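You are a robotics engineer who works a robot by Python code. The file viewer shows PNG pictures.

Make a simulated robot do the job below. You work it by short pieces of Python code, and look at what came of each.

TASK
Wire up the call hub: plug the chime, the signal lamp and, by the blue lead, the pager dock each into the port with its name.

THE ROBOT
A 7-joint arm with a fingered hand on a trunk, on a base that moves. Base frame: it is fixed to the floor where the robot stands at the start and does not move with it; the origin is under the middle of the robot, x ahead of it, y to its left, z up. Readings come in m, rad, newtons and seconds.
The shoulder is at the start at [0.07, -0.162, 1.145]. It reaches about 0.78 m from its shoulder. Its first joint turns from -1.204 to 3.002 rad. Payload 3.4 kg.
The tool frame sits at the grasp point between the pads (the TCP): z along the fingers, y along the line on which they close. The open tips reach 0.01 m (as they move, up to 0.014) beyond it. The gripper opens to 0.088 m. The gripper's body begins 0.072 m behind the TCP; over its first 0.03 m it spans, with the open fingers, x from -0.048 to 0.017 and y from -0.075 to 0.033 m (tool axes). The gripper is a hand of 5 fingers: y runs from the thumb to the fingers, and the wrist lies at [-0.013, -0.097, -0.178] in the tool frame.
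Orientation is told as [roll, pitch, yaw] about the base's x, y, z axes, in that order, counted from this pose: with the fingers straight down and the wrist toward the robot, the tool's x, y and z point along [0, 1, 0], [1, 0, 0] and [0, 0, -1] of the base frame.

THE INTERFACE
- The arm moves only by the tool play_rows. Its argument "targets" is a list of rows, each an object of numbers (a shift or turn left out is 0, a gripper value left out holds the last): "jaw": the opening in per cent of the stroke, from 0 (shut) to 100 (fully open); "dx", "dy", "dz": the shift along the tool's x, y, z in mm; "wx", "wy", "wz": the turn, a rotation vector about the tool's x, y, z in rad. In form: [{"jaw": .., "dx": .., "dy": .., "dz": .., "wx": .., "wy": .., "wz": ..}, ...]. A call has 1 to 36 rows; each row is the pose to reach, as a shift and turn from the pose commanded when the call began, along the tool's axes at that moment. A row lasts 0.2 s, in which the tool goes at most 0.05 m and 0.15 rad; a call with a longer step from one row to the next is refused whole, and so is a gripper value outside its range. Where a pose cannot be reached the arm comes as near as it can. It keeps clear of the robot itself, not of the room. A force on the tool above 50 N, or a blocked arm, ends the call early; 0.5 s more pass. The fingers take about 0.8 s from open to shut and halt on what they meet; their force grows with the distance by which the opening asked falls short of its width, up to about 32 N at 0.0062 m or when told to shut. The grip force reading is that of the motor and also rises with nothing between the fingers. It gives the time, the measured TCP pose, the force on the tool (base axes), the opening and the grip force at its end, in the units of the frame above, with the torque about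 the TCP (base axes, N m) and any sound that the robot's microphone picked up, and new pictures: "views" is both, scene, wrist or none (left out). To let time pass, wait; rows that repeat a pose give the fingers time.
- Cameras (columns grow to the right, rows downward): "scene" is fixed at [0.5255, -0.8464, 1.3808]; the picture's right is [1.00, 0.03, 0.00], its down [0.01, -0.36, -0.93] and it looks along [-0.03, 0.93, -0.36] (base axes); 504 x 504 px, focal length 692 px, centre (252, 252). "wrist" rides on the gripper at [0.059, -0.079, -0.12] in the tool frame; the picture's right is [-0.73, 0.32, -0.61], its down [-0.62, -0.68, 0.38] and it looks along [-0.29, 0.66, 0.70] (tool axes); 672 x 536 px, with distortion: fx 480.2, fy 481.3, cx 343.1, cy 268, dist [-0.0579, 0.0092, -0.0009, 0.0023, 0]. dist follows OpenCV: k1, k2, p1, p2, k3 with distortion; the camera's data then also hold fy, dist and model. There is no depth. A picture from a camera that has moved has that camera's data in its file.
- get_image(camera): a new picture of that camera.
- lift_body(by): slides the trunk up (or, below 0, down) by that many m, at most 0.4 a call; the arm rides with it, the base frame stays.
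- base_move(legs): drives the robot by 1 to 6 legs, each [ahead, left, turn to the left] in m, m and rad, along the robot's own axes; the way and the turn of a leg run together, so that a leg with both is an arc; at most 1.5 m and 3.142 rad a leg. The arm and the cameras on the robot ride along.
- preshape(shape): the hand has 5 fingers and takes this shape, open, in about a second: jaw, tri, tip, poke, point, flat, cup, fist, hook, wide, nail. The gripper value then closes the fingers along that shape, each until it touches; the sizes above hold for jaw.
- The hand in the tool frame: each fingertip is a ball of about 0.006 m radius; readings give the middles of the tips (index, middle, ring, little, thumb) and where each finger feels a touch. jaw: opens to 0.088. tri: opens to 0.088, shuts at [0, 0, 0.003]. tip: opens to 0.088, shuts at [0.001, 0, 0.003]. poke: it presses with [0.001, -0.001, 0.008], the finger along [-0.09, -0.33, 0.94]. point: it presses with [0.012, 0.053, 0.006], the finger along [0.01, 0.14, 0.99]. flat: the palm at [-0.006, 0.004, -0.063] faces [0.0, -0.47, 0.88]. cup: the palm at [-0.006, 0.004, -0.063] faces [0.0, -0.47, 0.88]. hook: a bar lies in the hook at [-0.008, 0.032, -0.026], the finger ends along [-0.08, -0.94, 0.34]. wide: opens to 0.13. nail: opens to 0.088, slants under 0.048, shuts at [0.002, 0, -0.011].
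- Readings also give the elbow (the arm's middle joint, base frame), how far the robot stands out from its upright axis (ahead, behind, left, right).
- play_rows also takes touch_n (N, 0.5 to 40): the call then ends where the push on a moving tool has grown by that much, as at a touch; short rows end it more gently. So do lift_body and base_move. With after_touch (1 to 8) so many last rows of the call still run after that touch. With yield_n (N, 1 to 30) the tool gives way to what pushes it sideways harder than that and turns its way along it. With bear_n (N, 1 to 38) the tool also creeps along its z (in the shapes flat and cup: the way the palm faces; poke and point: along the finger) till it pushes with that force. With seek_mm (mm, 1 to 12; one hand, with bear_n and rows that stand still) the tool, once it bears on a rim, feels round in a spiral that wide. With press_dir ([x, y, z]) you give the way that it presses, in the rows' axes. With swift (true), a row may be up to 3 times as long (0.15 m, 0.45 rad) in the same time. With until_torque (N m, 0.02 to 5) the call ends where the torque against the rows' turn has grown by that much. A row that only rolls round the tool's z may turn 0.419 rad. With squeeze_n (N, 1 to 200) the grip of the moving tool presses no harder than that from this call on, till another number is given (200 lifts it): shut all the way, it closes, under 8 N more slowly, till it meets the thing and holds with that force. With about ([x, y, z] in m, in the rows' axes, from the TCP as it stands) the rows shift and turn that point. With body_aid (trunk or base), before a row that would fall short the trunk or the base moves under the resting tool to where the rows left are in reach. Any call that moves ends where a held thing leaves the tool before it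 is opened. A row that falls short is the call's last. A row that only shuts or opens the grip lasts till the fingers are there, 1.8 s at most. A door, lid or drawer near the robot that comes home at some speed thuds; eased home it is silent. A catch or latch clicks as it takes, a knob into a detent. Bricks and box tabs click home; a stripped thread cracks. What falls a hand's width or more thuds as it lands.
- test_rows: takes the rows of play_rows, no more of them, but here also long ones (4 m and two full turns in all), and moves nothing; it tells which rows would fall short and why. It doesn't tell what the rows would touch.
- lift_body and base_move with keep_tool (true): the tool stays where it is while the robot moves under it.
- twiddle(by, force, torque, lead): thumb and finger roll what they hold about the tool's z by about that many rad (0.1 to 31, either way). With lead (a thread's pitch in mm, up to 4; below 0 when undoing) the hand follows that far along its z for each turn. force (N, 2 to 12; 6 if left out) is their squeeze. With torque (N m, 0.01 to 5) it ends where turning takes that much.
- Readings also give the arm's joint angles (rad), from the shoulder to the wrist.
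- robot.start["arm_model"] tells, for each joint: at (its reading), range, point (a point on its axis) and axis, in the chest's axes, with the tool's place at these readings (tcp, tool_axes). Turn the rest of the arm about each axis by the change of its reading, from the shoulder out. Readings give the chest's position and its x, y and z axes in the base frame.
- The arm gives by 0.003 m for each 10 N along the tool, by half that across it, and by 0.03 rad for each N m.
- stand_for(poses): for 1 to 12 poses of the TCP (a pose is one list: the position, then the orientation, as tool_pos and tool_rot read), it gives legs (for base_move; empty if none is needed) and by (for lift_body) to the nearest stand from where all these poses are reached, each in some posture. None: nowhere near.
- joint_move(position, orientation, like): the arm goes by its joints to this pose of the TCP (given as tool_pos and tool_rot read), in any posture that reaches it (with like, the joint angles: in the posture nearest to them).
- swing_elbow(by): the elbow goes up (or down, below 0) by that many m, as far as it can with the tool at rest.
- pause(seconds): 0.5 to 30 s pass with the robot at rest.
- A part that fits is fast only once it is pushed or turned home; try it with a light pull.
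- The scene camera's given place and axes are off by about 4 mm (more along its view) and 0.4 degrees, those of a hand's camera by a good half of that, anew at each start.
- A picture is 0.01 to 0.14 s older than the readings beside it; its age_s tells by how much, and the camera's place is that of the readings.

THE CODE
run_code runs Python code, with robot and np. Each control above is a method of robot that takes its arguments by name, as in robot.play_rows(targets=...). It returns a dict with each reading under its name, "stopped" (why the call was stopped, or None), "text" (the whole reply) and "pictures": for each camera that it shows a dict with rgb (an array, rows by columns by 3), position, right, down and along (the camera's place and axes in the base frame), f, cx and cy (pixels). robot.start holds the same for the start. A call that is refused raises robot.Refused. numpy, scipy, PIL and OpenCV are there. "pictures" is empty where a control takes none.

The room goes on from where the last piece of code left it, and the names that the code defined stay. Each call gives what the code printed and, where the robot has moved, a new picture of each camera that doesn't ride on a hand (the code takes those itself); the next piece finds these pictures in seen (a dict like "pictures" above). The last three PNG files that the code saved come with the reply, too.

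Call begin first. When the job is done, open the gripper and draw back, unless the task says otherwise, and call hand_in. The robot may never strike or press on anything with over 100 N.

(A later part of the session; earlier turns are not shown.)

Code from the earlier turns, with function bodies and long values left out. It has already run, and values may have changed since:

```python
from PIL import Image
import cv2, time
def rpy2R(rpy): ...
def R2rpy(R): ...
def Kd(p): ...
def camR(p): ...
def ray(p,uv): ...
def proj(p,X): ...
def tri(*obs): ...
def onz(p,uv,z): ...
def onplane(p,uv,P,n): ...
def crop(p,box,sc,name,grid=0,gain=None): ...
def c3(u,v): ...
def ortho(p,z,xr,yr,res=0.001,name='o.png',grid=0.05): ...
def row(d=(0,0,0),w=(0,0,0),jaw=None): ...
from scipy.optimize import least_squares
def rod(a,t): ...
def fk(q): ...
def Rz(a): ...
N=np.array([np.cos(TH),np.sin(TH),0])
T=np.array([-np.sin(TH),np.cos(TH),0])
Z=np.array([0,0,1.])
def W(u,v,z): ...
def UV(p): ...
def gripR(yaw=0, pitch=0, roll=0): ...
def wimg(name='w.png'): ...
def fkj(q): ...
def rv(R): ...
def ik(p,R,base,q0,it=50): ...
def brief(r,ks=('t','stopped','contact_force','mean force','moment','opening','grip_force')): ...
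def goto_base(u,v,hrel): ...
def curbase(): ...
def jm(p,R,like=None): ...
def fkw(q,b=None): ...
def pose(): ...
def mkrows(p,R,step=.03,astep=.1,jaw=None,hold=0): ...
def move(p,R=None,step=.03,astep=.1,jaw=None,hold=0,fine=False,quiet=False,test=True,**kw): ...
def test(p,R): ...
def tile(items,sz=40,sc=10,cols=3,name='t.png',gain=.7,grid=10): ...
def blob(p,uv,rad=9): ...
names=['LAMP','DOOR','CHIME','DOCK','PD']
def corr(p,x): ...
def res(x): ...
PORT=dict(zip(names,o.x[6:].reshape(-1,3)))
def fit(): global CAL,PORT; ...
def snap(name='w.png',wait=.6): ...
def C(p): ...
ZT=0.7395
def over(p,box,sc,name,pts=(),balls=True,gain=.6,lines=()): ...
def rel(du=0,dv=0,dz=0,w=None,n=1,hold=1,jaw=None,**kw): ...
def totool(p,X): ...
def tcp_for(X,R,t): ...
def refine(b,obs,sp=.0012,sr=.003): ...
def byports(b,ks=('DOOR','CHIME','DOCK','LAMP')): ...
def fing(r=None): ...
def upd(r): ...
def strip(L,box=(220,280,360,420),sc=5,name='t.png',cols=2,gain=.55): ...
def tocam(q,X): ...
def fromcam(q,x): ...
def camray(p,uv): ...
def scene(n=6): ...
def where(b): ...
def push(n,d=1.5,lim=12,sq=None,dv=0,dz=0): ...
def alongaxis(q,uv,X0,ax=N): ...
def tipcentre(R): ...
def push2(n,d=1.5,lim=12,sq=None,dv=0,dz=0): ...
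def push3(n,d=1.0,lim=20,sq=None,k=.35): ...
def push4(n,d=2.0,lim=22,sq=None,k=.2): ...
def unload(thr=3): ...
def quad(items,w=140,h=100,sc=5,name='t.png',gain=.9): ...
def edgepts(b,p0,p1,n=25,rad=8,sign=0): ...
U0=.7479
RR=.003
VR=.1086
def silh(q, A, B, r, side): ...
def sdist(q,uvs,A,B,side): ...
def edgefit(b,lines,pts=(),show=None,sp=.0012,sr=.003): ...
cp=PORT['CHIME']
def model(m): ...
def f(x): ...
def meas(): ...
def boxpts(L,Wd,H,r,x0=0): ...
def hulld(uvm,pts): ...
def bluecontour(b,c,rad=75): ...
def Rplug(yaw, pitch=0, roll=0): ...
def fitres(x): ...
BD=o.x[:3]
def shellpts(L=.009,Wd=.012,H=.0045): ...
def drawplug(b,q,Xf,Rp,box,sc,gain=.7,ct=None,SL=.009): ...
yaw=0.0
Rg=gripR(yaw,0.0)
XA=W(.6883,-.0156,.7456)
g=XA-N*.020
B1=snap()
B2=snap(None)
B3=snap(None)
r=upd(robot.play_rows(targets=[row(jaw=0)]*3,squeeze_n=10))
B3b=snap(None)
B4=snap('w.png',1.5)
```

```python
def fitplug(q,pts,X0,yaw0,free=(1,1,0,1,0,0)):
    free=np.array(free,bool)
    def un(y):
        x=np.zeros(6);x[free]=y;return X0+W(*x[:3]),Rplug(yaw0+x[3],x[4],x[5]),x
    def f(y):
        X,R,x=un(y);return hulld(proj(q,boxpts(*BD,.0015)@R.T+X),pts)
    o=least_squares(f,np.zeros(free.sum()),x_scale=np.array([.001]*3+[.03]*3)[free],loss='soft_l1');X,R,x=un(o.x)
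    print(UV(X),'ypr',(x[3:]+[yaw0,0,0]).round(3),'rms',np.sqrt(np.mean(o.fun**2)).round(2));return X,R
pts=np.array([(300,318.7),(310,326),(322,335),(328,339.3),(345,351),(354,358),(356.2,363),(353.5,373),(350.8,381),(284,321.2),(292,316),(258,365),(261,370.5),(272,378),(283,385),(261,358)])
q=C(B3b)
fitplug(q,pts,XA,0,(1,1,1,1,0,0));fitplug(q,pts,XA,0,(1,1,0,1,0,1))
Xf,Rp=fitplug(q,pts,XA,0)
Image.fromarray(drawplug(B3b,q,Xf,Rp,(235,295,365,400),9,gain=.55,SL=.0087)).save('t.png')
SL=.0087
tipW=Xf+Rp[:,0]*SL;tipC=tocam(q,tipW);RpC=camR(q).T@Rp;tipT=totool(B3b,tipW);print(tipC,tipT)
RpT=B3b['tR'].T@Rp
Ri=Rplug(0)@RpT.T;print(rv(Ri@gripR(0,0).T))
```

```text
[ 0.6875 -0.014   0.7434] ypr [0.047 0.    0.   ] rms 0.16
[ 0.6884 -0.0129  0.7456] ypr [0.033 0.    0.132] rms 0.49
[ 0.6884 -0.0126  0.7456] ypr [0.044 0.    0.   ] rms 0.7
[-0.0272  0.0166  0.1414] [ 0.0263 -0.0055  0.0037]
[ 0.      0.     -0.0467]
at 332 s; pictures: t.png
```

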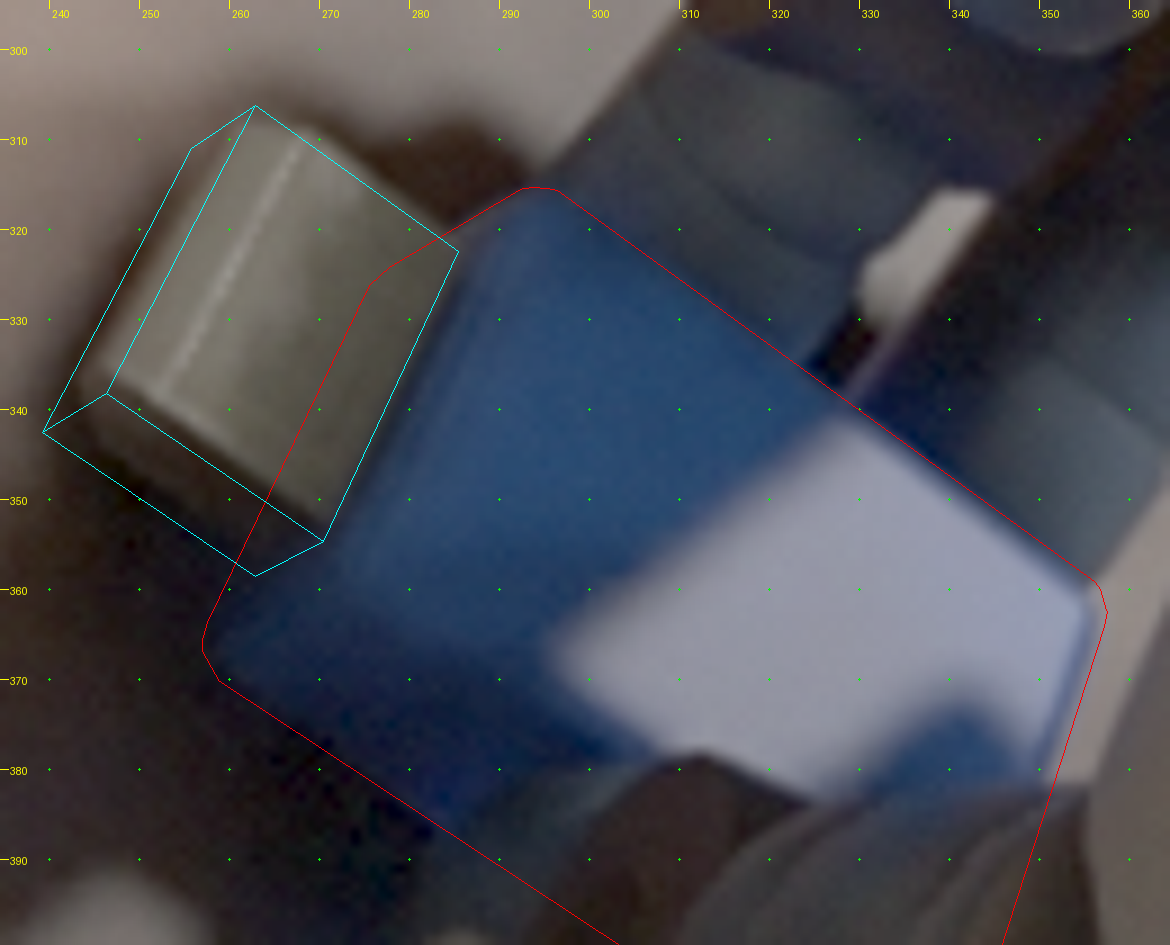

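```python
X1=XA.copy();X1[2]=.744
Xf,Rp=fitplug(q,pts,X1,0);tipW=Xf+Rp[:,0]*SL;tipC=tocam(q,tipW);RpC=camR(q).T@Rp;tipT=totool(B3b,tipW);print(tipC,tipT)
Ri=gripR(-.045,0);TGT=PORT['DOCK']
move(W(.655,.02,.785),Ri,step=.008)
move(tcp_for(TGT-N*.062,Ri,tipT),Ri,step=.008,hold=2)
D1=snap();fing();where(D1)
over(D1,(40,130,380,420),4,'t.png',[PORT[k] for k in names]+[fromcam(C(D1),tipC)],balls=False)
```

```text
[ 0.6878 -0.0136  0.744 ] ypr [0.046 0.    0.   ] rms 0.24
[-0.0274  0.0169  0.1433] [ 0.0257 -0.0045  0.0053]
at [0.6543 0.0197 0.7885] err mm [-0.7 -0.3  3.5] ang [-0.002 -0.005  0.002] q [1.995, 1.269, 1.466, 1.682, -2.056, -0.688, 0.654] F [0.8, -0.5, -0.4] stop None
at [0.6592 0.1478 0.783 ] err mm [-0.7  2.3 -1.6] ang [-0.002 -0.005  0.002] q [1.855, 0.967, 1.684, 1.73, -2.271, -0.766, 1.04] F [-0.25, -0.26, 0.0] stop None
tips [[7.4, 11.4, 2.0], [-7.7, 11.1, 3.2], [-0.7, -15.0, 2.3]] touch [[7.2, 6.7, 2.7], [-8.0, 8.6, 3.9], None, None, [-0.9, -10.7, 3.0]] open 0.0121 grip 9.8
tip rel port: cam [-61.4   0.1  -2.8] tool [-62.8   2.2  -1.6] F uvz [-0.08 -0.29  0.22] M [0.008 0.018 0.   ]
at 338 s; pictures: scene, w.png, t.png
```

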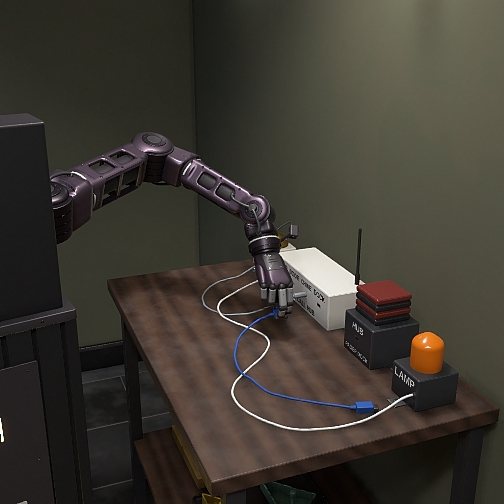

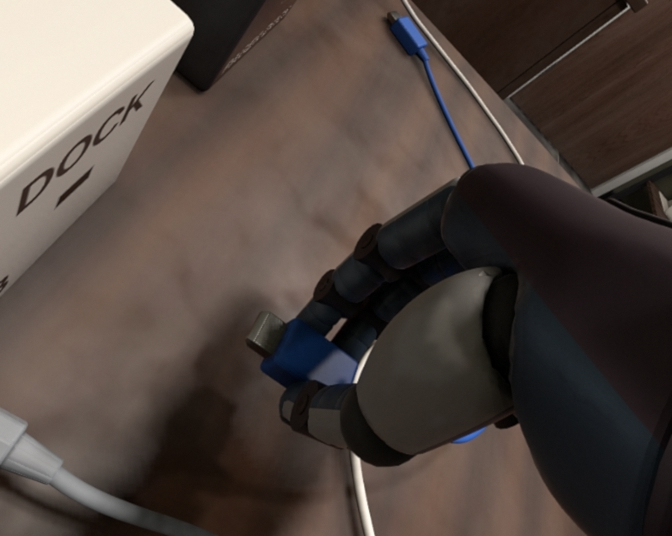

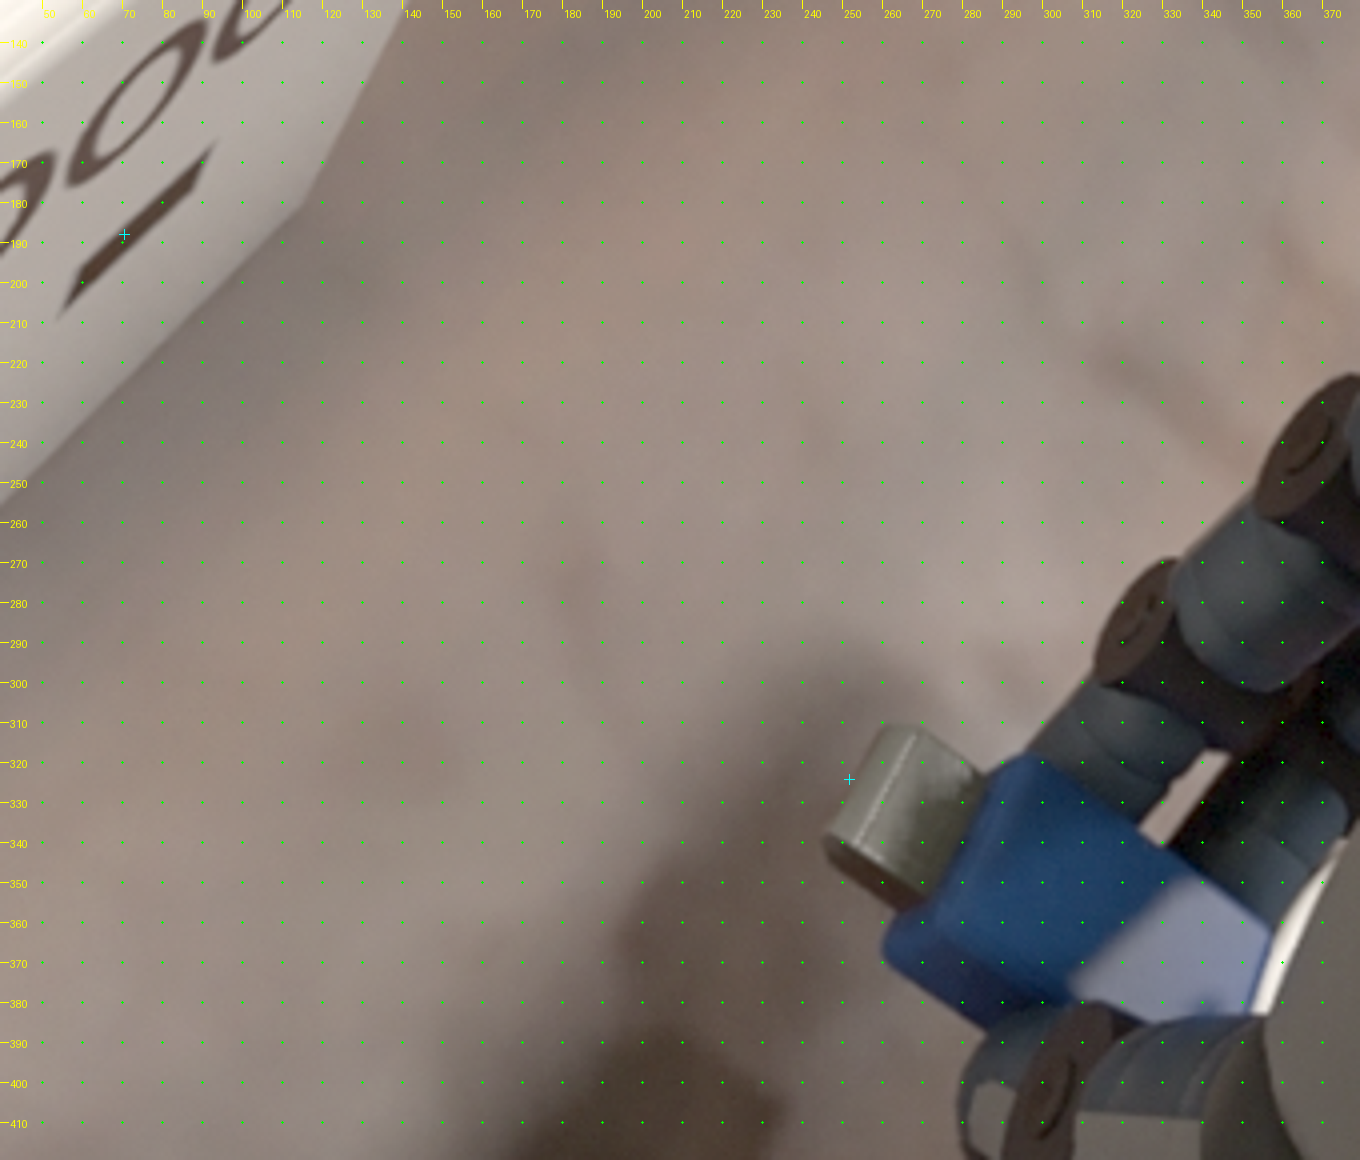

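```python
ct=bluecontour(D1,np.array([300.,350.]),70)
def inhand(b,ct,tipC,RpC,box=(235,295,365,400),name='t.png'):
    q=C(b);R0_=camR(q)@RpC;X0=fromcam(q,tipC)-R0_[:,0]*SL
    def un(x): return X0+x[:3],cv2.Rodrigues(x[3:])[0]@R0_
    d0=hulld(proj(q,boxpts(*BD,.0015)@R0_.T+X0),ct);c=ct[np.abs(d0)<5]
    def f(x):
        X,R=un(x);return np.r_[hulld(proj(q,boxpts(*BD,.0015)@R.T+X),c)/.7,x[:3]/.0005,x[3:]/.015]
    o=least_squares(f,np.zeros(6),x_scale=[.001]*3+[.03]*3,loss='cauchy');X,R=un(o.x)
    print('in-hand shift',(UV(o.x[:3])*1000).round(2),UV(o.x[3:]).round(3),'plug axes',UV(R[:,0]).round(3),UV(R[:,1]).round(3))
    if name: Image.fromarray(drawplug(b,q,X,R,box,9,gain=.55,SL=SL,ct=c)).save(name)
    return tocam(q,X+R[:,0]*SL),camR(q).T@R
tipC2,RpC2=inhand(D1,ct,tipC,RpC);print(tipC2)
crop(D1,(0,0,240,240),5,'t2.png',10,1)
```

```text
in-hand shift [-0.7   0.7   1.55] [-0.071 -0.086  0.059] plug axes [0.994 0.07  0.088] [-0.063  0.995 -0.075]
[-0.0258  0.0173  0.1412]
at 338 s; pictures: t.png, t2.png
```

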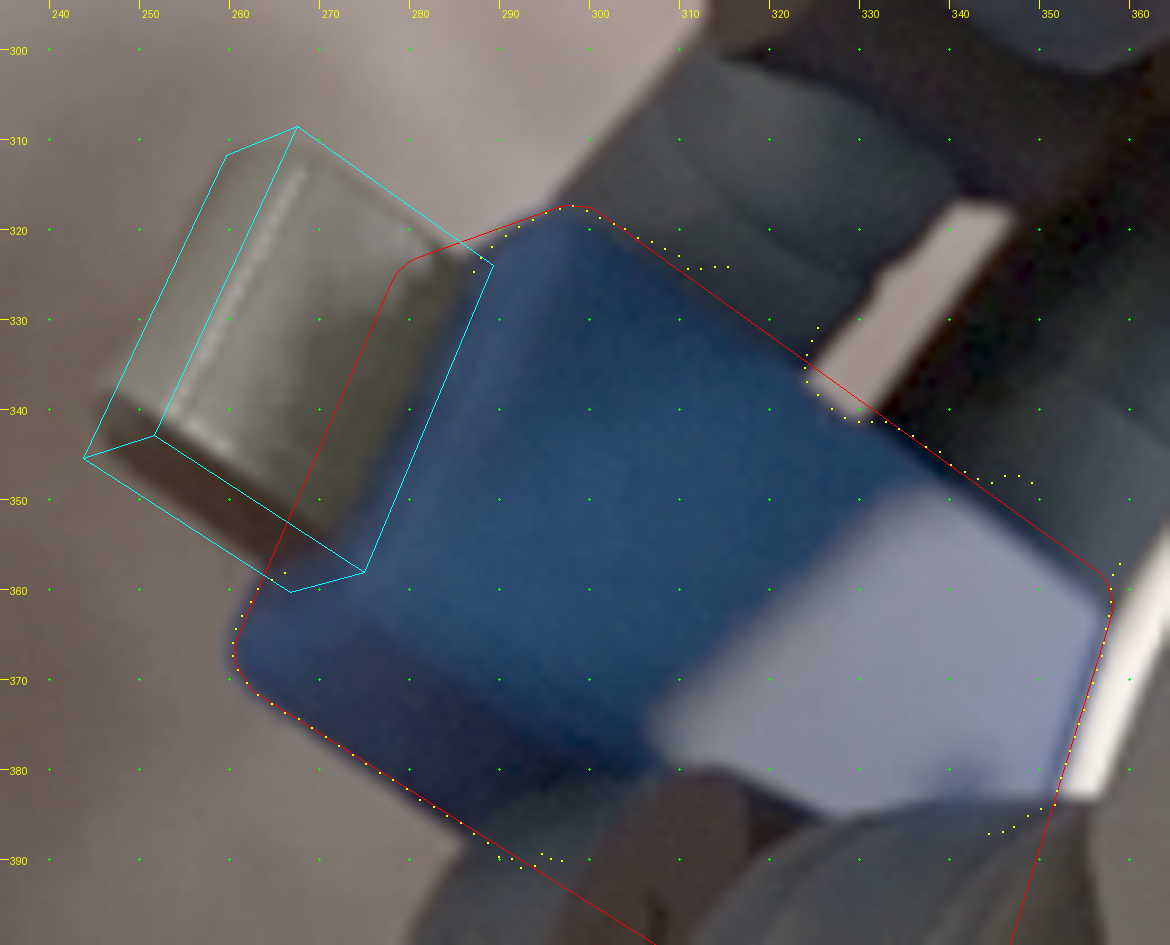

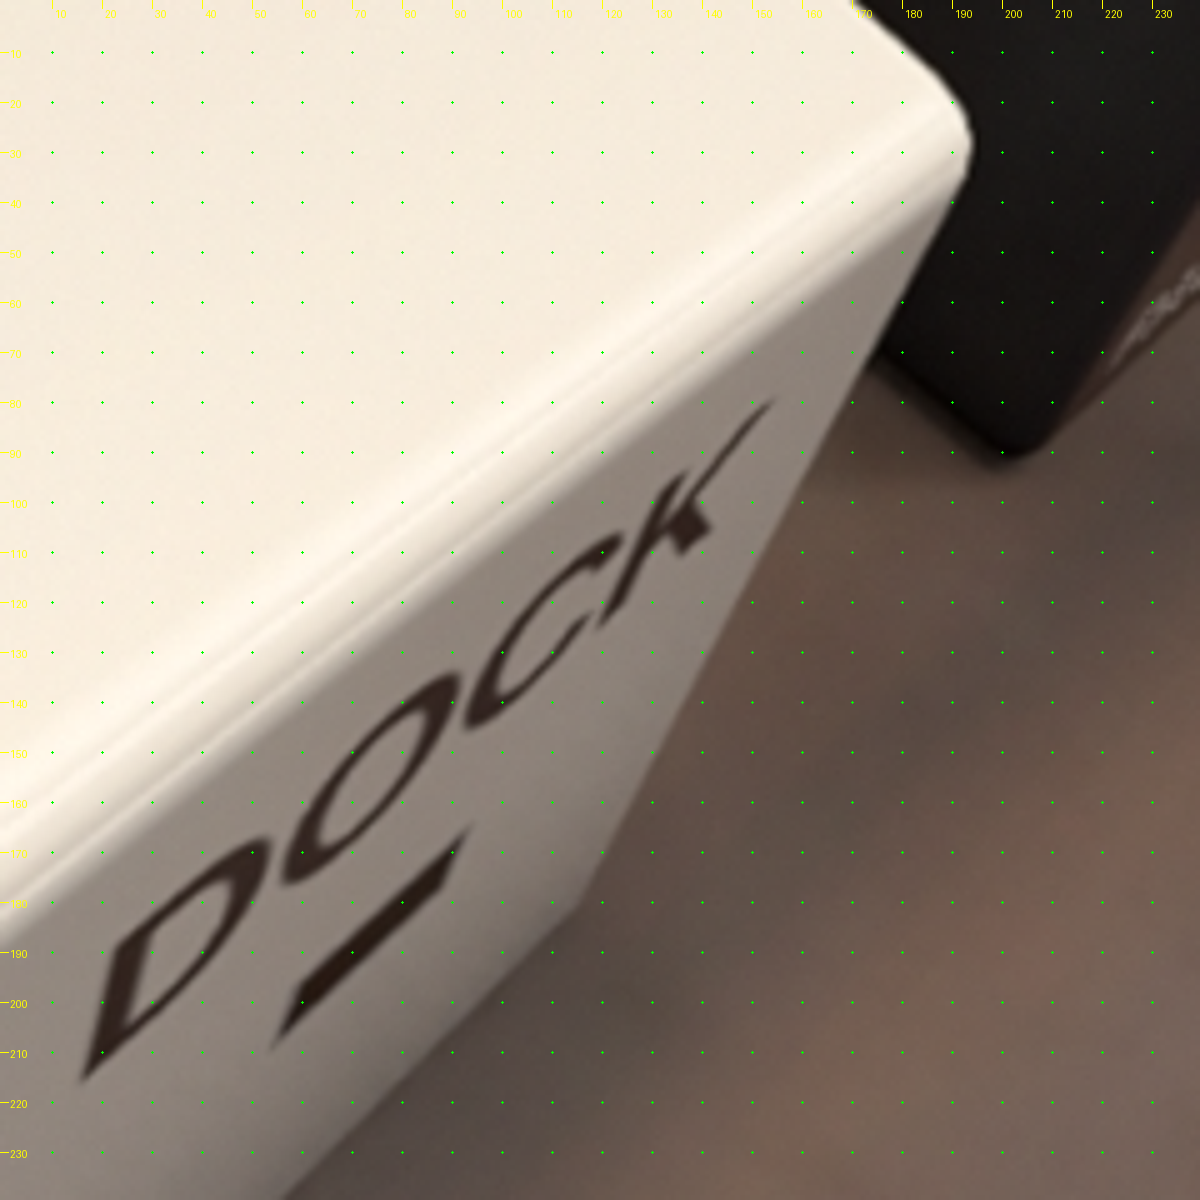

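```python
uv=proj(C(D1),fromcam(C(D1),tipC))+[1.1,2.3];tipC=camray(D1,uv)*(np.linalg.norm(tipC)+.0002)
rel(du=14,dv=0,dz=2.5,n=4,hold=2);D2=snap('w.png');where(D2)
for b in (D1,D2):
    pu=proj(C(b),TGT);c=blob(b,pu+[2,-1],22);print(pu,c)
    q=refine(b,[(TGT,c)]);print((UV(fromcam(q,tipC)-TGT)*1000).round(2));b['q']=q
    e=edgepts(b,*silh(q,W(.753,VR+RR,.815-RR),W(.760,VR+RR,.815-RR),RR,-T),n=8,rad=8);print('top right',(sdist(q,e,W(.753,VR+RR,.815-RR),W(.760,VR+RR,.815-RR),-T)*1000).round(2))
    A_,B_=W(U0+RR,VR+RR,.805),W(U0+RR,VR+RR,.76)
    e=edgepts(b,*silh(q,A_,B_,RR,-T),n=8,rad=8);print('vert right',(sdist(q,e,A_,B_,-T)*1000).round(2))
over(D2,(60,130,380,420),4,'t.png',[PORT[k] for k in names]+[fromcam(C(D2),tipC)],balls=False)
```

```text
uvz [0.6733 0.1459 0.7844] {'t': 339.6, 'stopped': None, 'contact_force': [-0.5, -0.6, -0.3], 'mean force': [0.46, 0.26, -0.02], 'moment': [0.0, -0.03, -0.03], 'opening': 0.0121, 'grip_force': 9.9}
tip rel port: cam [-48.9   0.2  -1.8] tool [-48.6   0.5  -0.2] F uvz [-0.06  0.01 -0.3 ] M [-0.016 -0.037 -0.01 ]
[ 70.5699 188.0269] [ 73.2796 187.1543]
  pose corr mm [ 0.31  0.48 -0.22] rot [-0.0001 -0.0005 -0.0002] res [-0.  0.]
[-61.7    0.9   -3.27]
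top right [4.05]
vert right [2.62]
[112.4919 221.6585] [116.9402 226.773 ]
  pose corr mm [ 1.49 -0.25  0.3 ] rot [ 0.001  -0.0009  0.0004] res [-0. -0.]
[-47.24  -0.06  -1.56]
top right [4.01]
vert right [2.81]
at 340 s; pictures: scene, w.png, t.png
```

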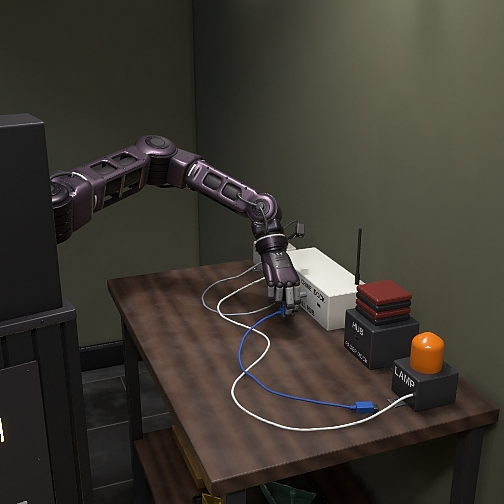

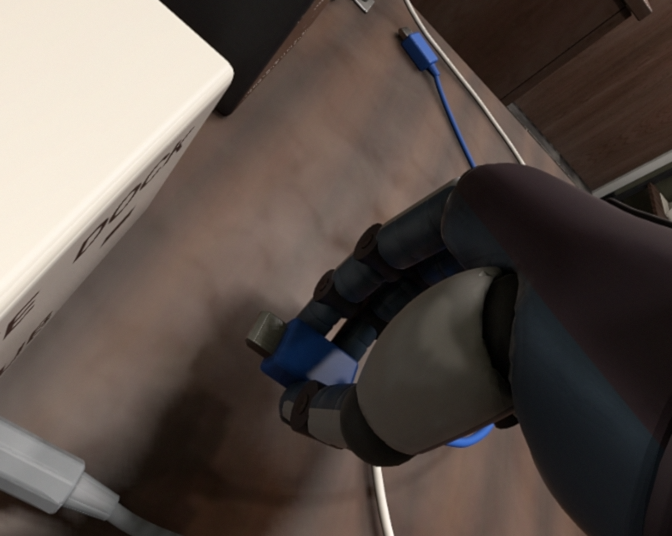

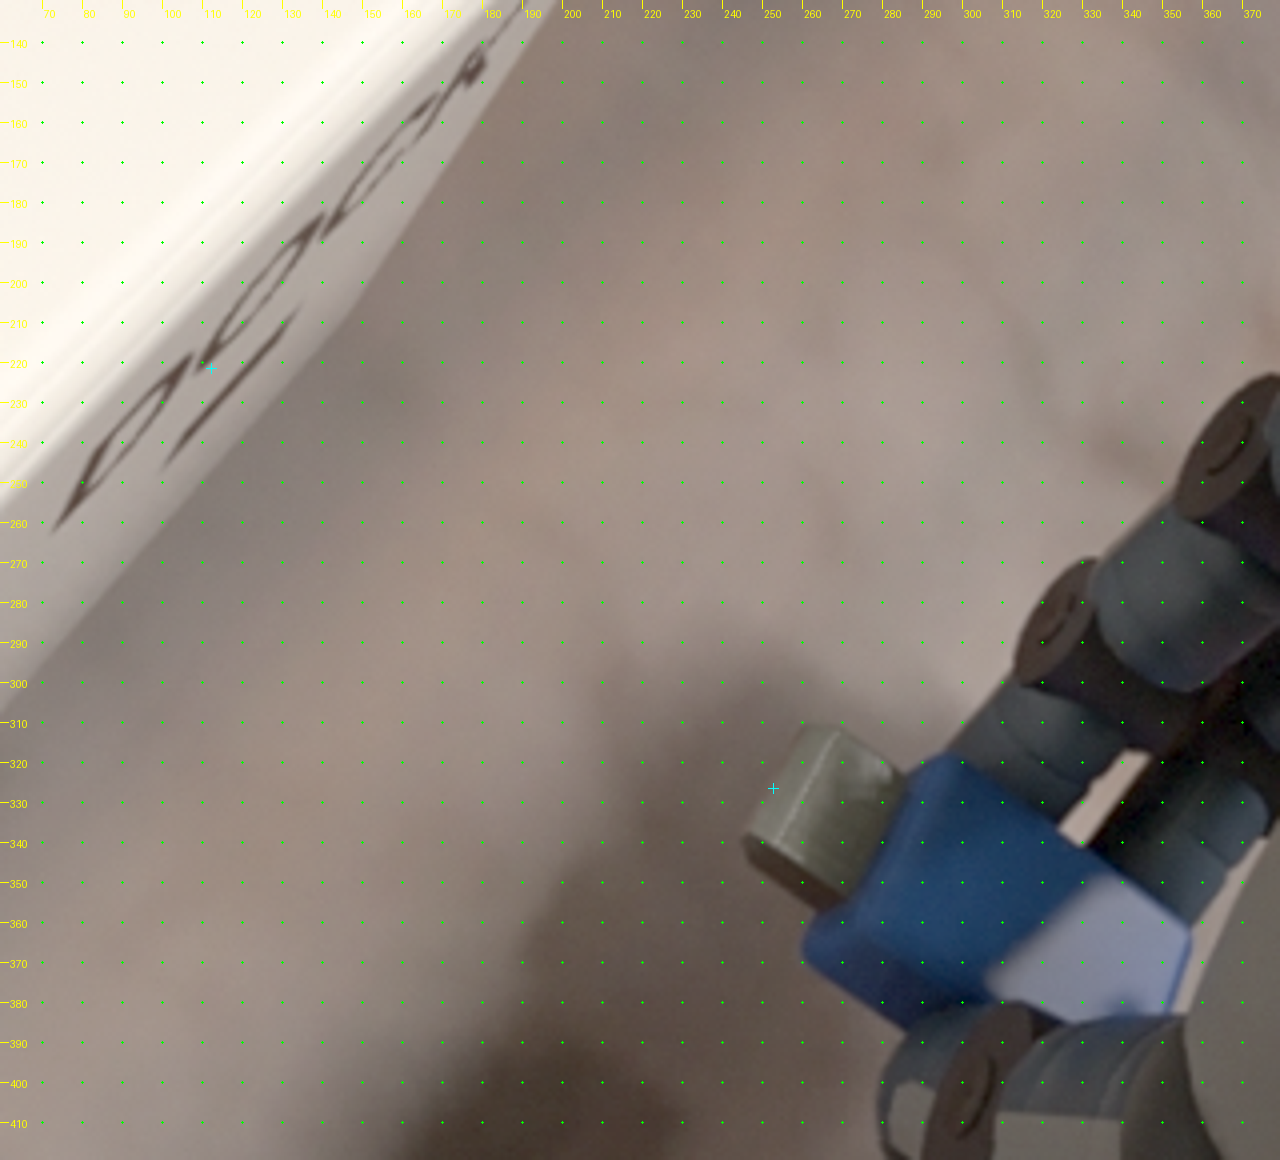

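```python
def sdist(q,uvs,A,B,side):
    d=(B-A)/np.linalg.norm(B-A);K,ds=Kd(q);nn=cv2.undistortPoints(uvs.reshape(-1,1,2).astype(float),K,ds).reshape(-1,2)
    w=np.c_[nn,np.ones(len(nn))]@camR(q).T;n=np.cross(w,d);n/=np.linalg.norm(n,axis=1)[:,None];n*=np.sign(n@side)[:,None]
    return n@(q['position']-A)
for b in (D1,D2):
    q=b['q']
    for nm,(A_,B_,r_,sd) in dict(top=(W(.753,VR+RR,.815-RR),W(.758,VR+RR,.815-RR),RR,-T),ch1=(cp-N*.010,cp-N*.026,.0057,T),ch2=(cp-N*.010,cp-N*.026,.0057,-T)).items():
        s_=silh(q,A_,B_,r_,sd)
        if min(s_[0][0],s_[1][0])<3: continue
        e=edgepts(b,*s_,n=8,rad=6);print(nm,(sdist(q,e,A_,B_,sd)*1000).round(2))
rel(du=30,dv=0,dz=1.5,n=8,hold=2);D3=snap(None);where(D3)
rel(du=12.5,n=5,hold=2,touch_n=2.5);D4=snap('w.png');where(D4)
Image.fromarray(D3['rgb']).save('w1.png')
```

```text
top [4.05 4.05 4.07 4.07 4.04 4.07 4.06 4.52]
top [4.01 4.03 4.   4.03 4.03 4.03 4.02 4.02]
ch2 [6.16 6.2  6.22 6.21 6.25 6.29 6.31 6.3 ]
uvz [0.7033 0.1459 0.7856] {'t': 342.3, 'stopped': None, 'contact_force': [0.1, -0.1, 0.5], 'mean force': [0.39, -0.05, -0.09], 'moment': [-0.02, 0.02, 0.01], 'opening': 0.0125, 'grip_force': 10.1}
tip rel port: cam [-18.    0.6   0.8] tool [-18.4   0.6   1. ] F uvz [0.31 0.07 0.22] M [-0.022 -0.001 -0.01 ]
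uvz [0.7173 0.1452 0.7862] {'t': 344.5, 'stopped': None, 'contact_force': [0.0, 0.4, -0.6], 'mean force': [-0.14, 0.16, 0.01], 'moment': [0.0, 0.04, 0.01], 'opening': 0.0126, 'grip_force': 9.9}
tip rel port: cam [-6.1 -0.5  1.3] tool [-4.7 -0.   1.6] F uvz [-0.23 -0.22 -0.22] M [-0.004 -0.009 -0.03 ]
at 345 s; pictures: scene, w.png, w1.png
```

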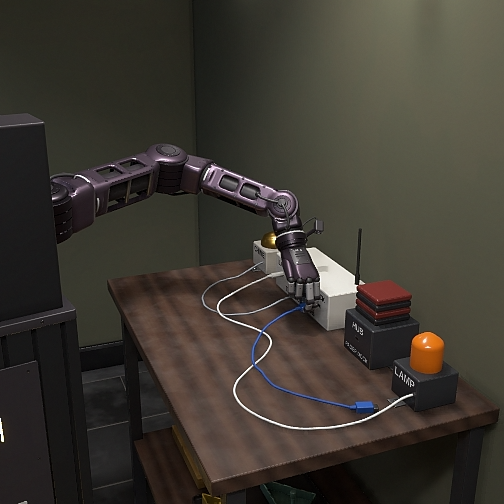

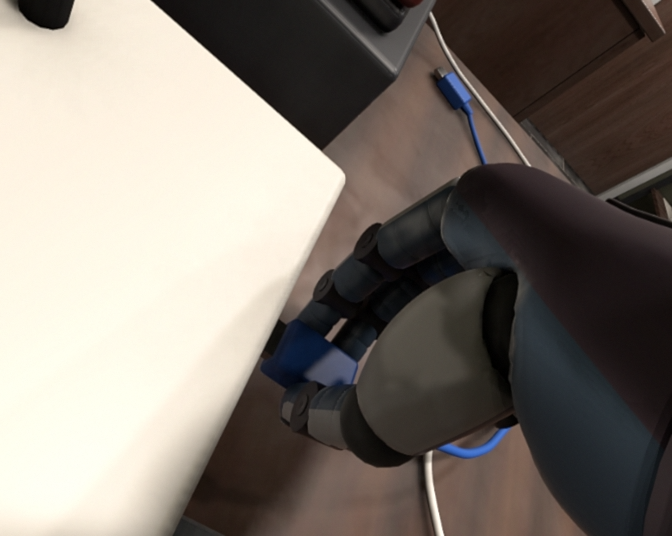

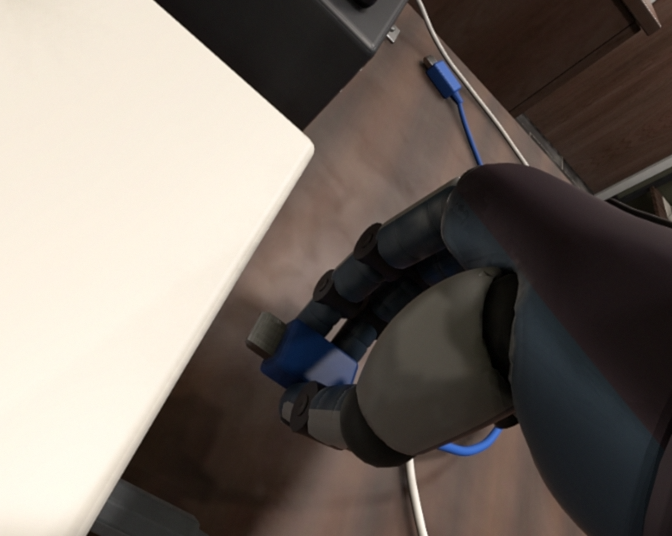

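```python
LL=[(W(U0+RR,.205,.815-RR),W(U0+RR,.116,.815-RR),.0032,-N),(W(.753,VR+RR,.815-RR),W(.795,VR+RR,.815-RR),.00403,-T)]
for b,ex in ((D3,[(cp-N*.012,cp-N*.026,.00625,-T)]),(D3,[]),(D4,[])):
    q=edgefit(b,LL+ex,show='t.png');print((UV(fromcam(q,tipC)-TGT)*1000).round(2))
```

```text
corr mm [0.2 1.  0.3] [-0.0004 -0.0004 -0.0002] res [-0.01  0.01  0.03]
[-17.78   1.7    1.08]
  corr mm [ 0.1  0.2 -0.3] [-0.0001 -0.0003 -0.0004] res [-0.    0.01]
[-17.9    0.89   0.49]
  corr mm [ 0.8  0.4 -0.8] [-0.0001 -0.0008 -0.0004] res [-0.    0.01]
[-5.32 -0.03  0.45]
at 345 s; pictures: t.png
```

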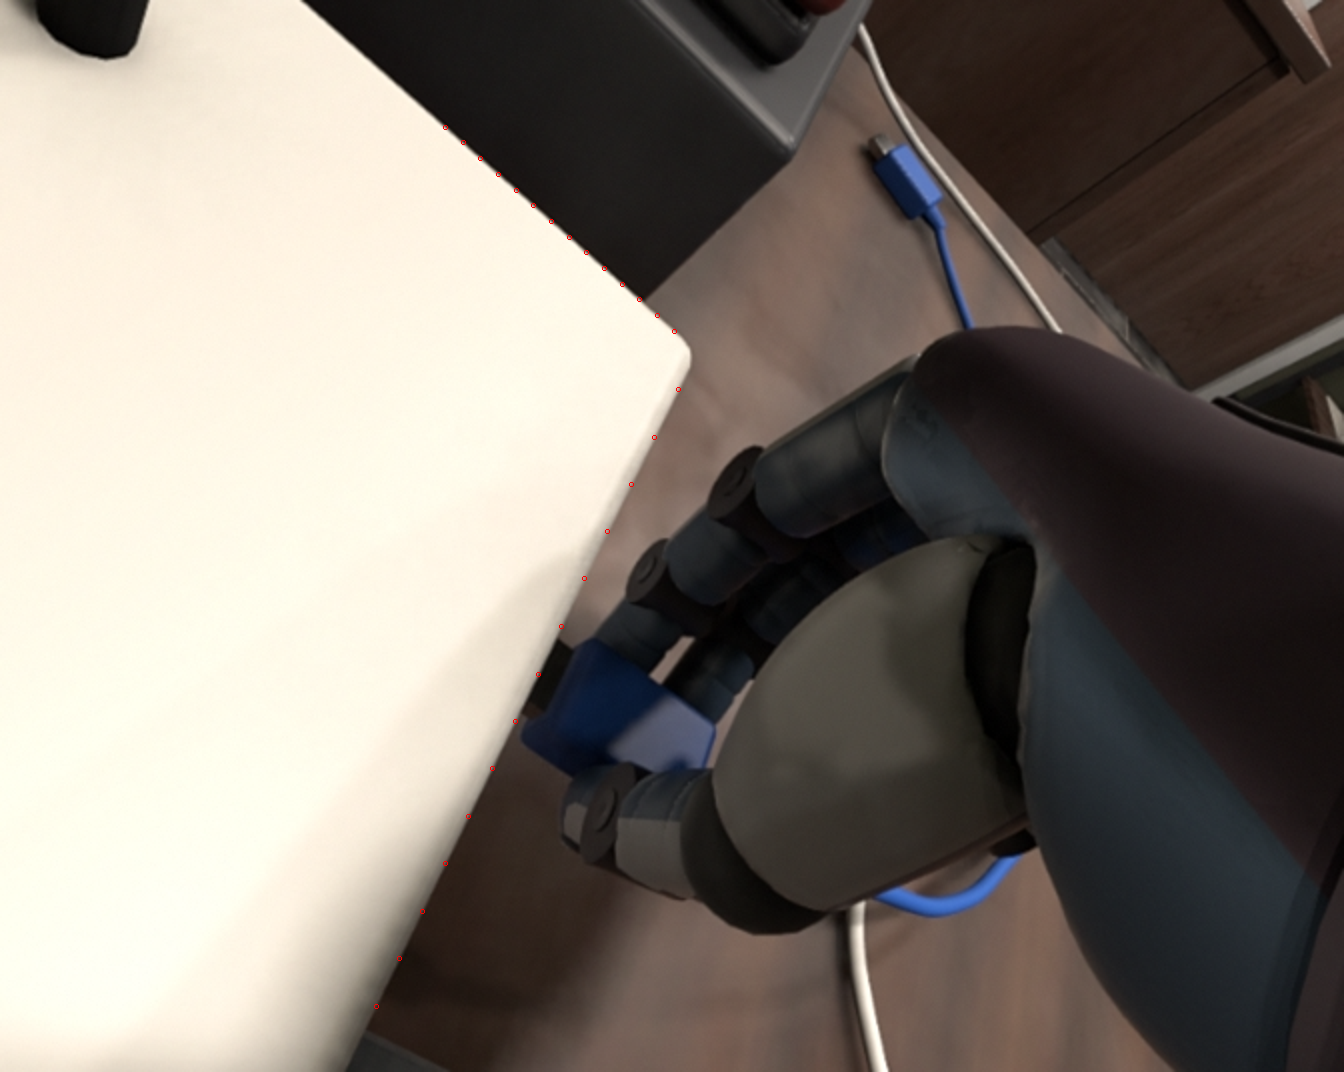

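```python
r=rel(du=12,n=18,hold=0,touch_n=2.5);D5,e=meas();fing();strip([D4,D5],box=(240,290,380,430),gain=.55)
```

```text
uvz [0.7227 0.1464 0.7856] {'t': 348.2, 'stopped': "stopped in row 13: the force on the tool changed by as much as was asked; the commanded pose now lies on the row's line, as far along as the tool got", 'contact_force': [-0.8, -1.7, 0.3], 'moment': [0.02, 0.05, 0.01], 'opening': 0.0125, 'grip_force': 10.2}
  corr mm [-0.3  0.8 -0.8] [-0.0007 -0.0002 -0.0003] res [0.02 0.01]
  fit [ 1.73 -0.28 -0.33] tip rel port: cam [ 2.1 -1.1  0.5] tool [0.7 1.3 1.1] F uvz [-1.68 -0.4  -0.33] M [0.008 0.018 0.04 ]
tips [[7.3, 9.7, 2.5], [-6.7, 11.5, 2.8], [-0.9, -15.0, 2.9]] touch [[6.8, 6.7, 3.0], [-7.6, 6.8, 2.7], None, None, [-0.9, -10.9, 2.3]] open 0.0126 grip 10.3
at 349 s; pictures: scene, t.png
```

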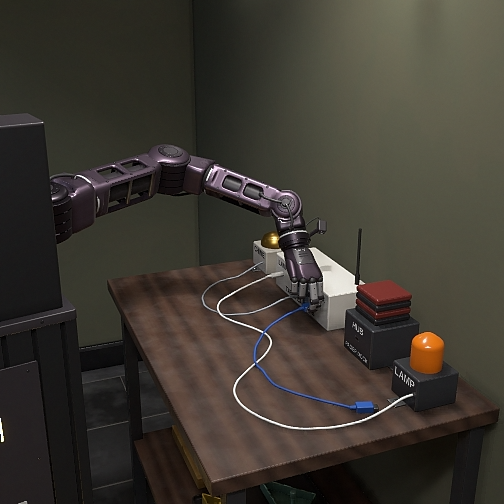

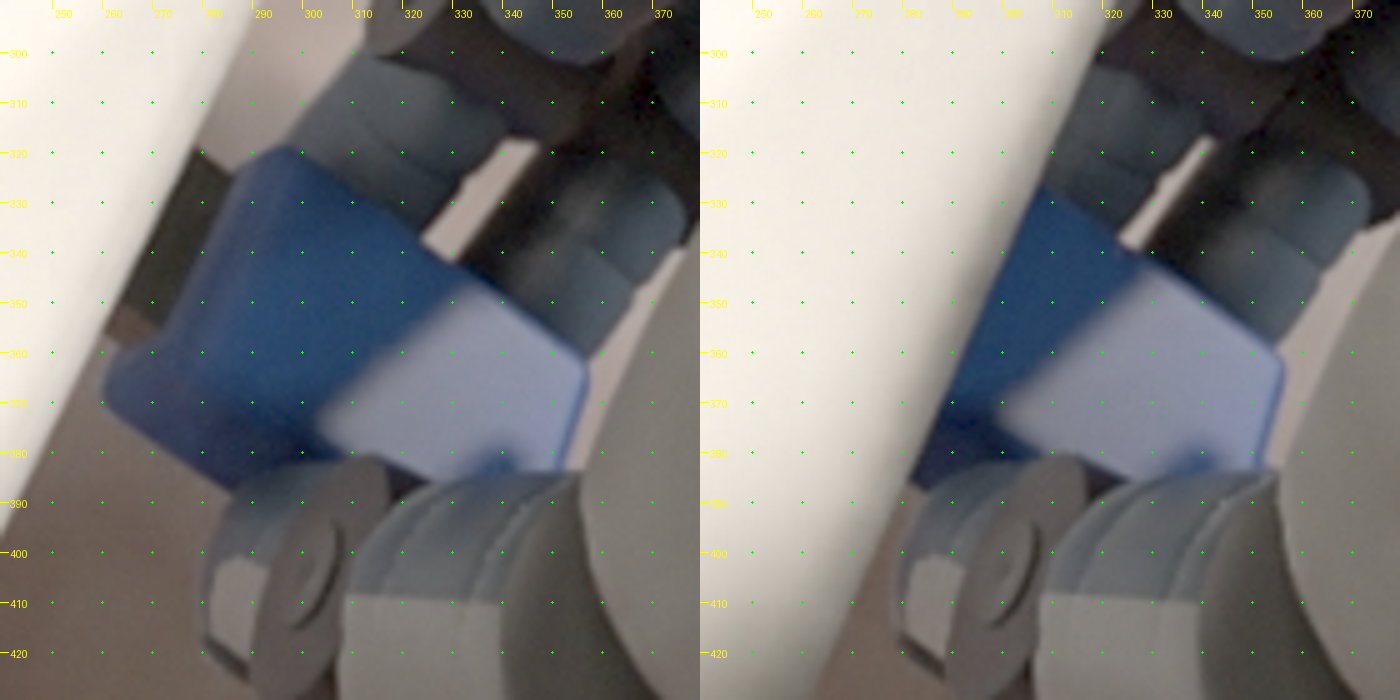

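```python
L=push4(3,d=1.2,lim=5.5,k=.35);b,e=meas();fing();strip([D5,b],box=(270,290,410,430),gain=.55)
```

```text
[0.7235 0.1458 0.7856] F [-4.8 -1.1 -0.4] grip 10.3 [] 
[0.7238 0.1453 0.7845] F [-5.9 -0.1 -0. ] grip 9.9 [] 
  corr mm [-0.1  0.1 -0.2] [-0.0001 -0.0001 -0.0005] res [-0.03  0.02]
  fit [ 3.34 -0.45 -0.42] tip rel port: cam [ 3.4 -0.6 -0.2] tool [ 1.9 -0.1 -0.1] F uvz [-5.75  0.36  0.37] M [-0.003 -0.032  0.05 ]
tips [[7.3, 9.7, 2.5], [-6.7, 11.5, 2.8], [-0.3, -14.9, 2.0]] touch [[7.0, 6.2, 2.9], [-6.9, 8.7, 3.0], None, None, [-0.3, -10.5, 1.7]] open 0.0126 grip 10.1
at 351 s; pictures: scene, t.png
```

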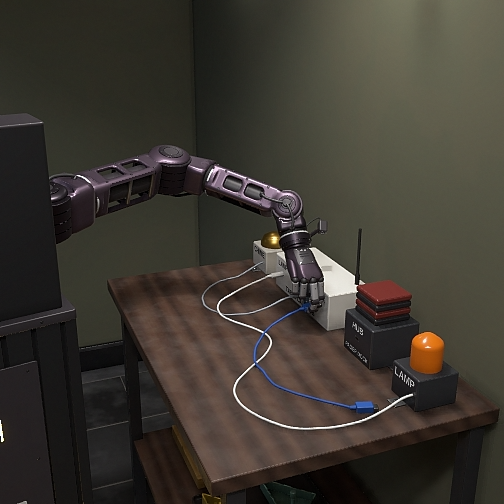

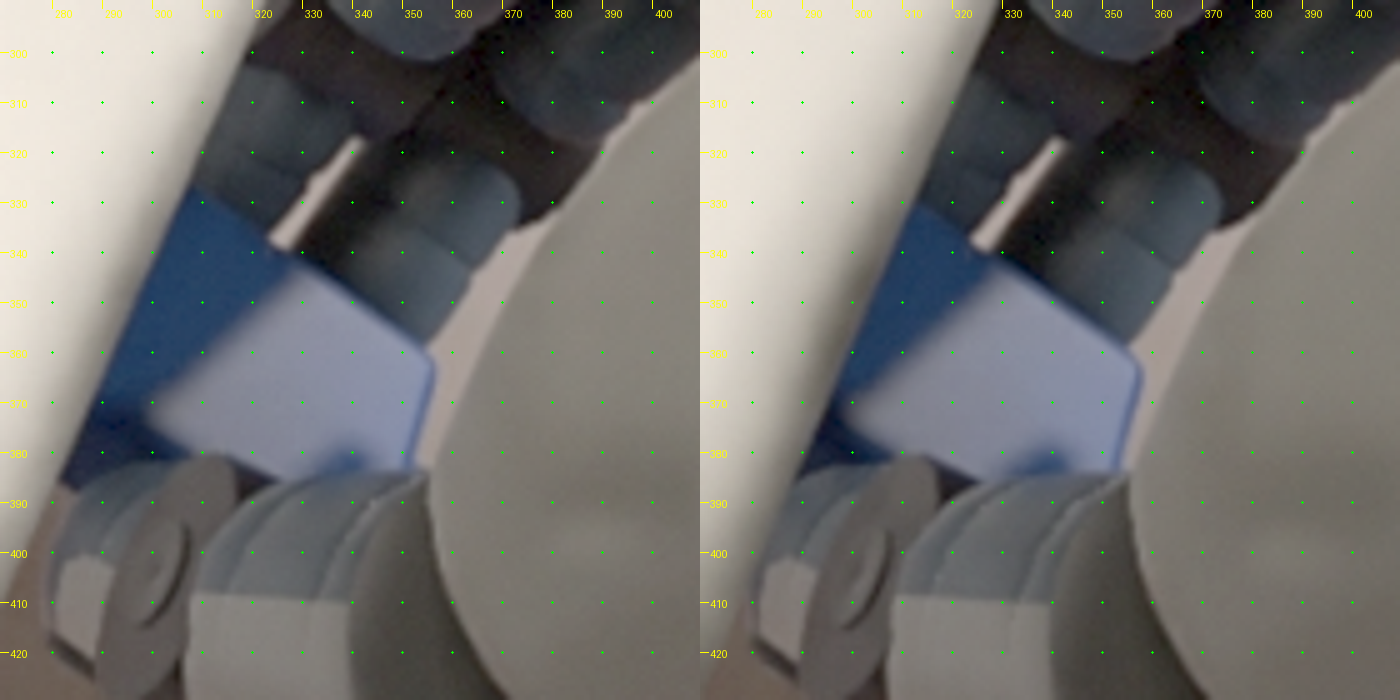

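```python
r=upd(robot.play_rows(targets=[row(jaw=0)]*4,squeeze_n=22));fing();print(UV(r['mean force']),UV(r['tool_pos']))
L=push4(8,d=1.8,lim=16,k=.25);b,e=meas();fing();strip(L,box=(290,300,410,410),sc=3,cols=4)
```

```text
tips [[5.7, 10.3, 2.9], [-4.9, 10.9, 3.2], [-0.7, -13.5, 2.2]] touch [[5.1, 6.9, 2.1], [-4.9, 8.1, 2.6], None, None, [-0.4, -11.1, 2.7]] open 0.01 grip 21.4
[-5.8356 -0.0898  0.3   ] [0.7241 0.1456 0.7845]
[0.7267 0.1468 0.7861] F [-7.1  1.4  0.2] grip 22.4 [] 
[0.7264 0.1449 0.7846] F [-9.3  1.6 -0.3] grip 22.1 [] 
[0.7266 0.1464 0.7867] F [-11.5  -0.3  -0.3] grip 21.8 [] 
[0.7303 0.1459 0.7849] F [-9.9  0.1 -0.4] grip 22.1 ['heard: snap'] 
[0.7303 0.1461 0.785 ] F [-11.4   0.7   0.4] grip 22.1 [] 
[0.7317 0.1457 0.7863] F [-15.8   1.1  -0.8] grip 22.4 [] 
[0.7335 0.1469 0.7853] F [-18.    0.7  -1.4] grip 22.6 [] 
  corr mm [-0.8  1.3 -1.1] [-0.0009 -0.     -0.0003] res [-0.    0.04]
  fit [12.07  0.44  0.55] tip rel port: cam [13.  -0.9  1.7] tool [11.6  1.1  0.6] F uvz [-17.94   0.8   -0.96] M [-0.048 -0.186 -0.23 ]
tips [[5.8, 9.3, 3.1], [-8.1, 10.1, 3.1], [-2.9, -14.2, 2.7]] touch [[5.7, 6.9, 2.7], [-7.6, 8.2, 3.0], None, None, [-3.5, -10.3, 1.7]] open 0.0092 grip 22.2
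at 359 s; pictures: scene, t.png
```

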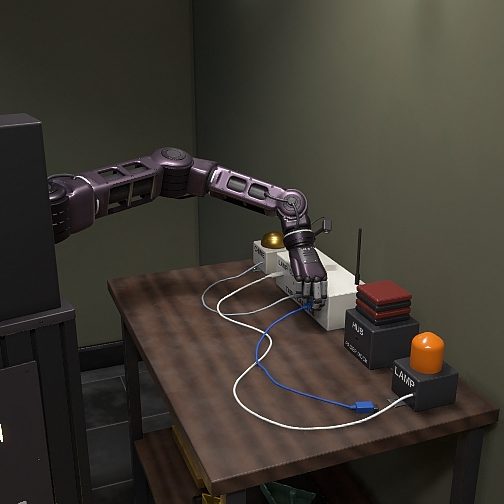

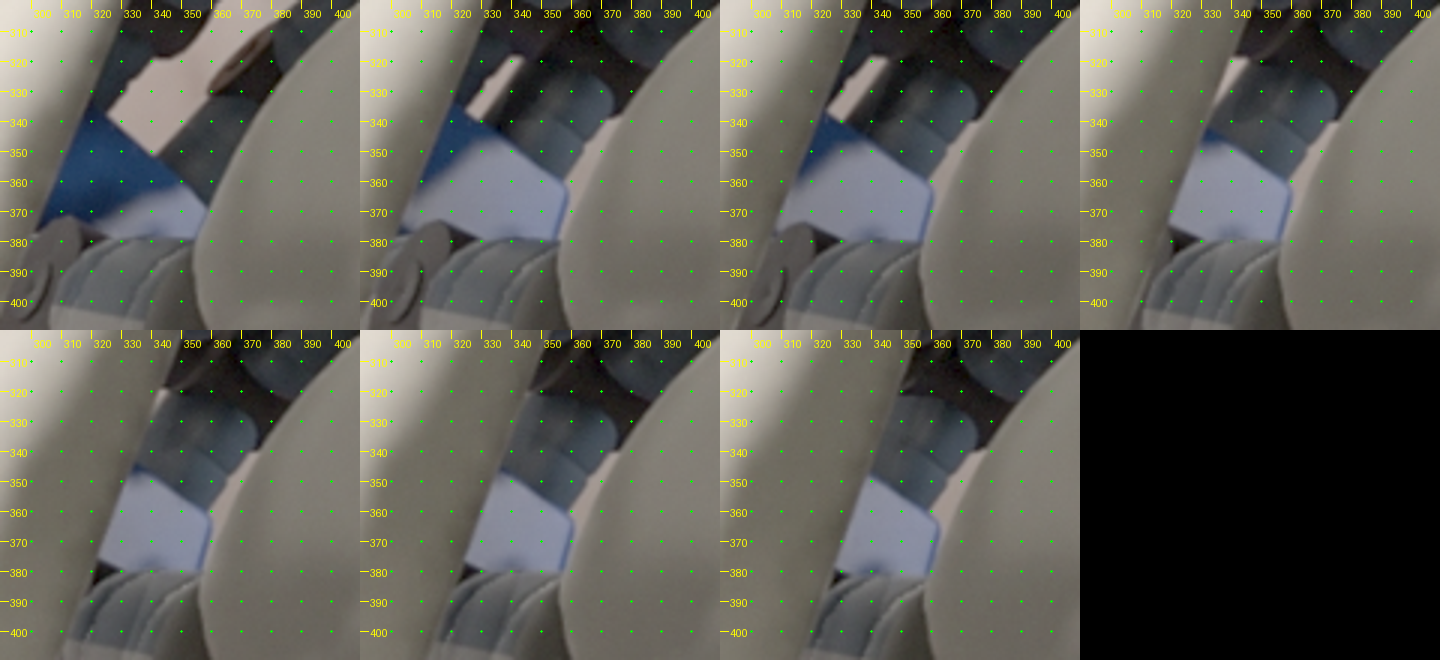

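```python
unload()
r=upd(robot.play_rows(targets=[row(jaw=34)]*2));brief(r)
rel(du=-6,dz=18,n=3,hold=0)
move(W(.695,.16,.818),gripR(0,.2),hold=2,step=.012)
F1=snap();over(F1,(140,240,310,380),7,'t.png',[PORT['DOCK']],balls=False,gain=.8)
```

```text
[-2.5  0.1 -0.1] [-13.7   0.1   0.8] [0.7331 0.1469 0.7852]
[-2.5  0.   0.1] [-6.8  0.5  1. ] [0.7326 0.1461 0.7863]
[-2.   0.1  0.1] [-3.3 -1.5 -0.8] [0.7311 0.1467 0.7865]
[-1.  -0.2 -0.1] [ 1.9 -1.4 -0.8] [0.7314 0.147  0.7865]
uvz [0.7308 0.1462 0.7848] {'t': 364.7, 'stopped': None, 'contact_force': [-0.4, 0.1, -0.8], 'mean force': [0.46, 0.12, -0.05], 'moment': [0.03, -0.02, 0.0], 'opening': 0.0312, 'grip_force': 0.1}
uvz [0.7225 0.1465 0.8036] {'t': 365.7, 'stopped': None, 'contact_force': [0.0, -0.5, -0.5], 'moment': [-0.02, -0.01, 0.04], 'opening': 0.0293, 'grip_force': 0.0}
at [0.6957 0.1595 0.8171] err mm [ 0.7 -0.5 -0.9] ang [0.004 0.007 0.001] q [1.892, 0.916, 1.592, 1.745, -2.133, -0.688, 0.993] F [-0.16, 0.08, -0.15] stop None
at 368 s; pictures: scene, w.png, t.png
```

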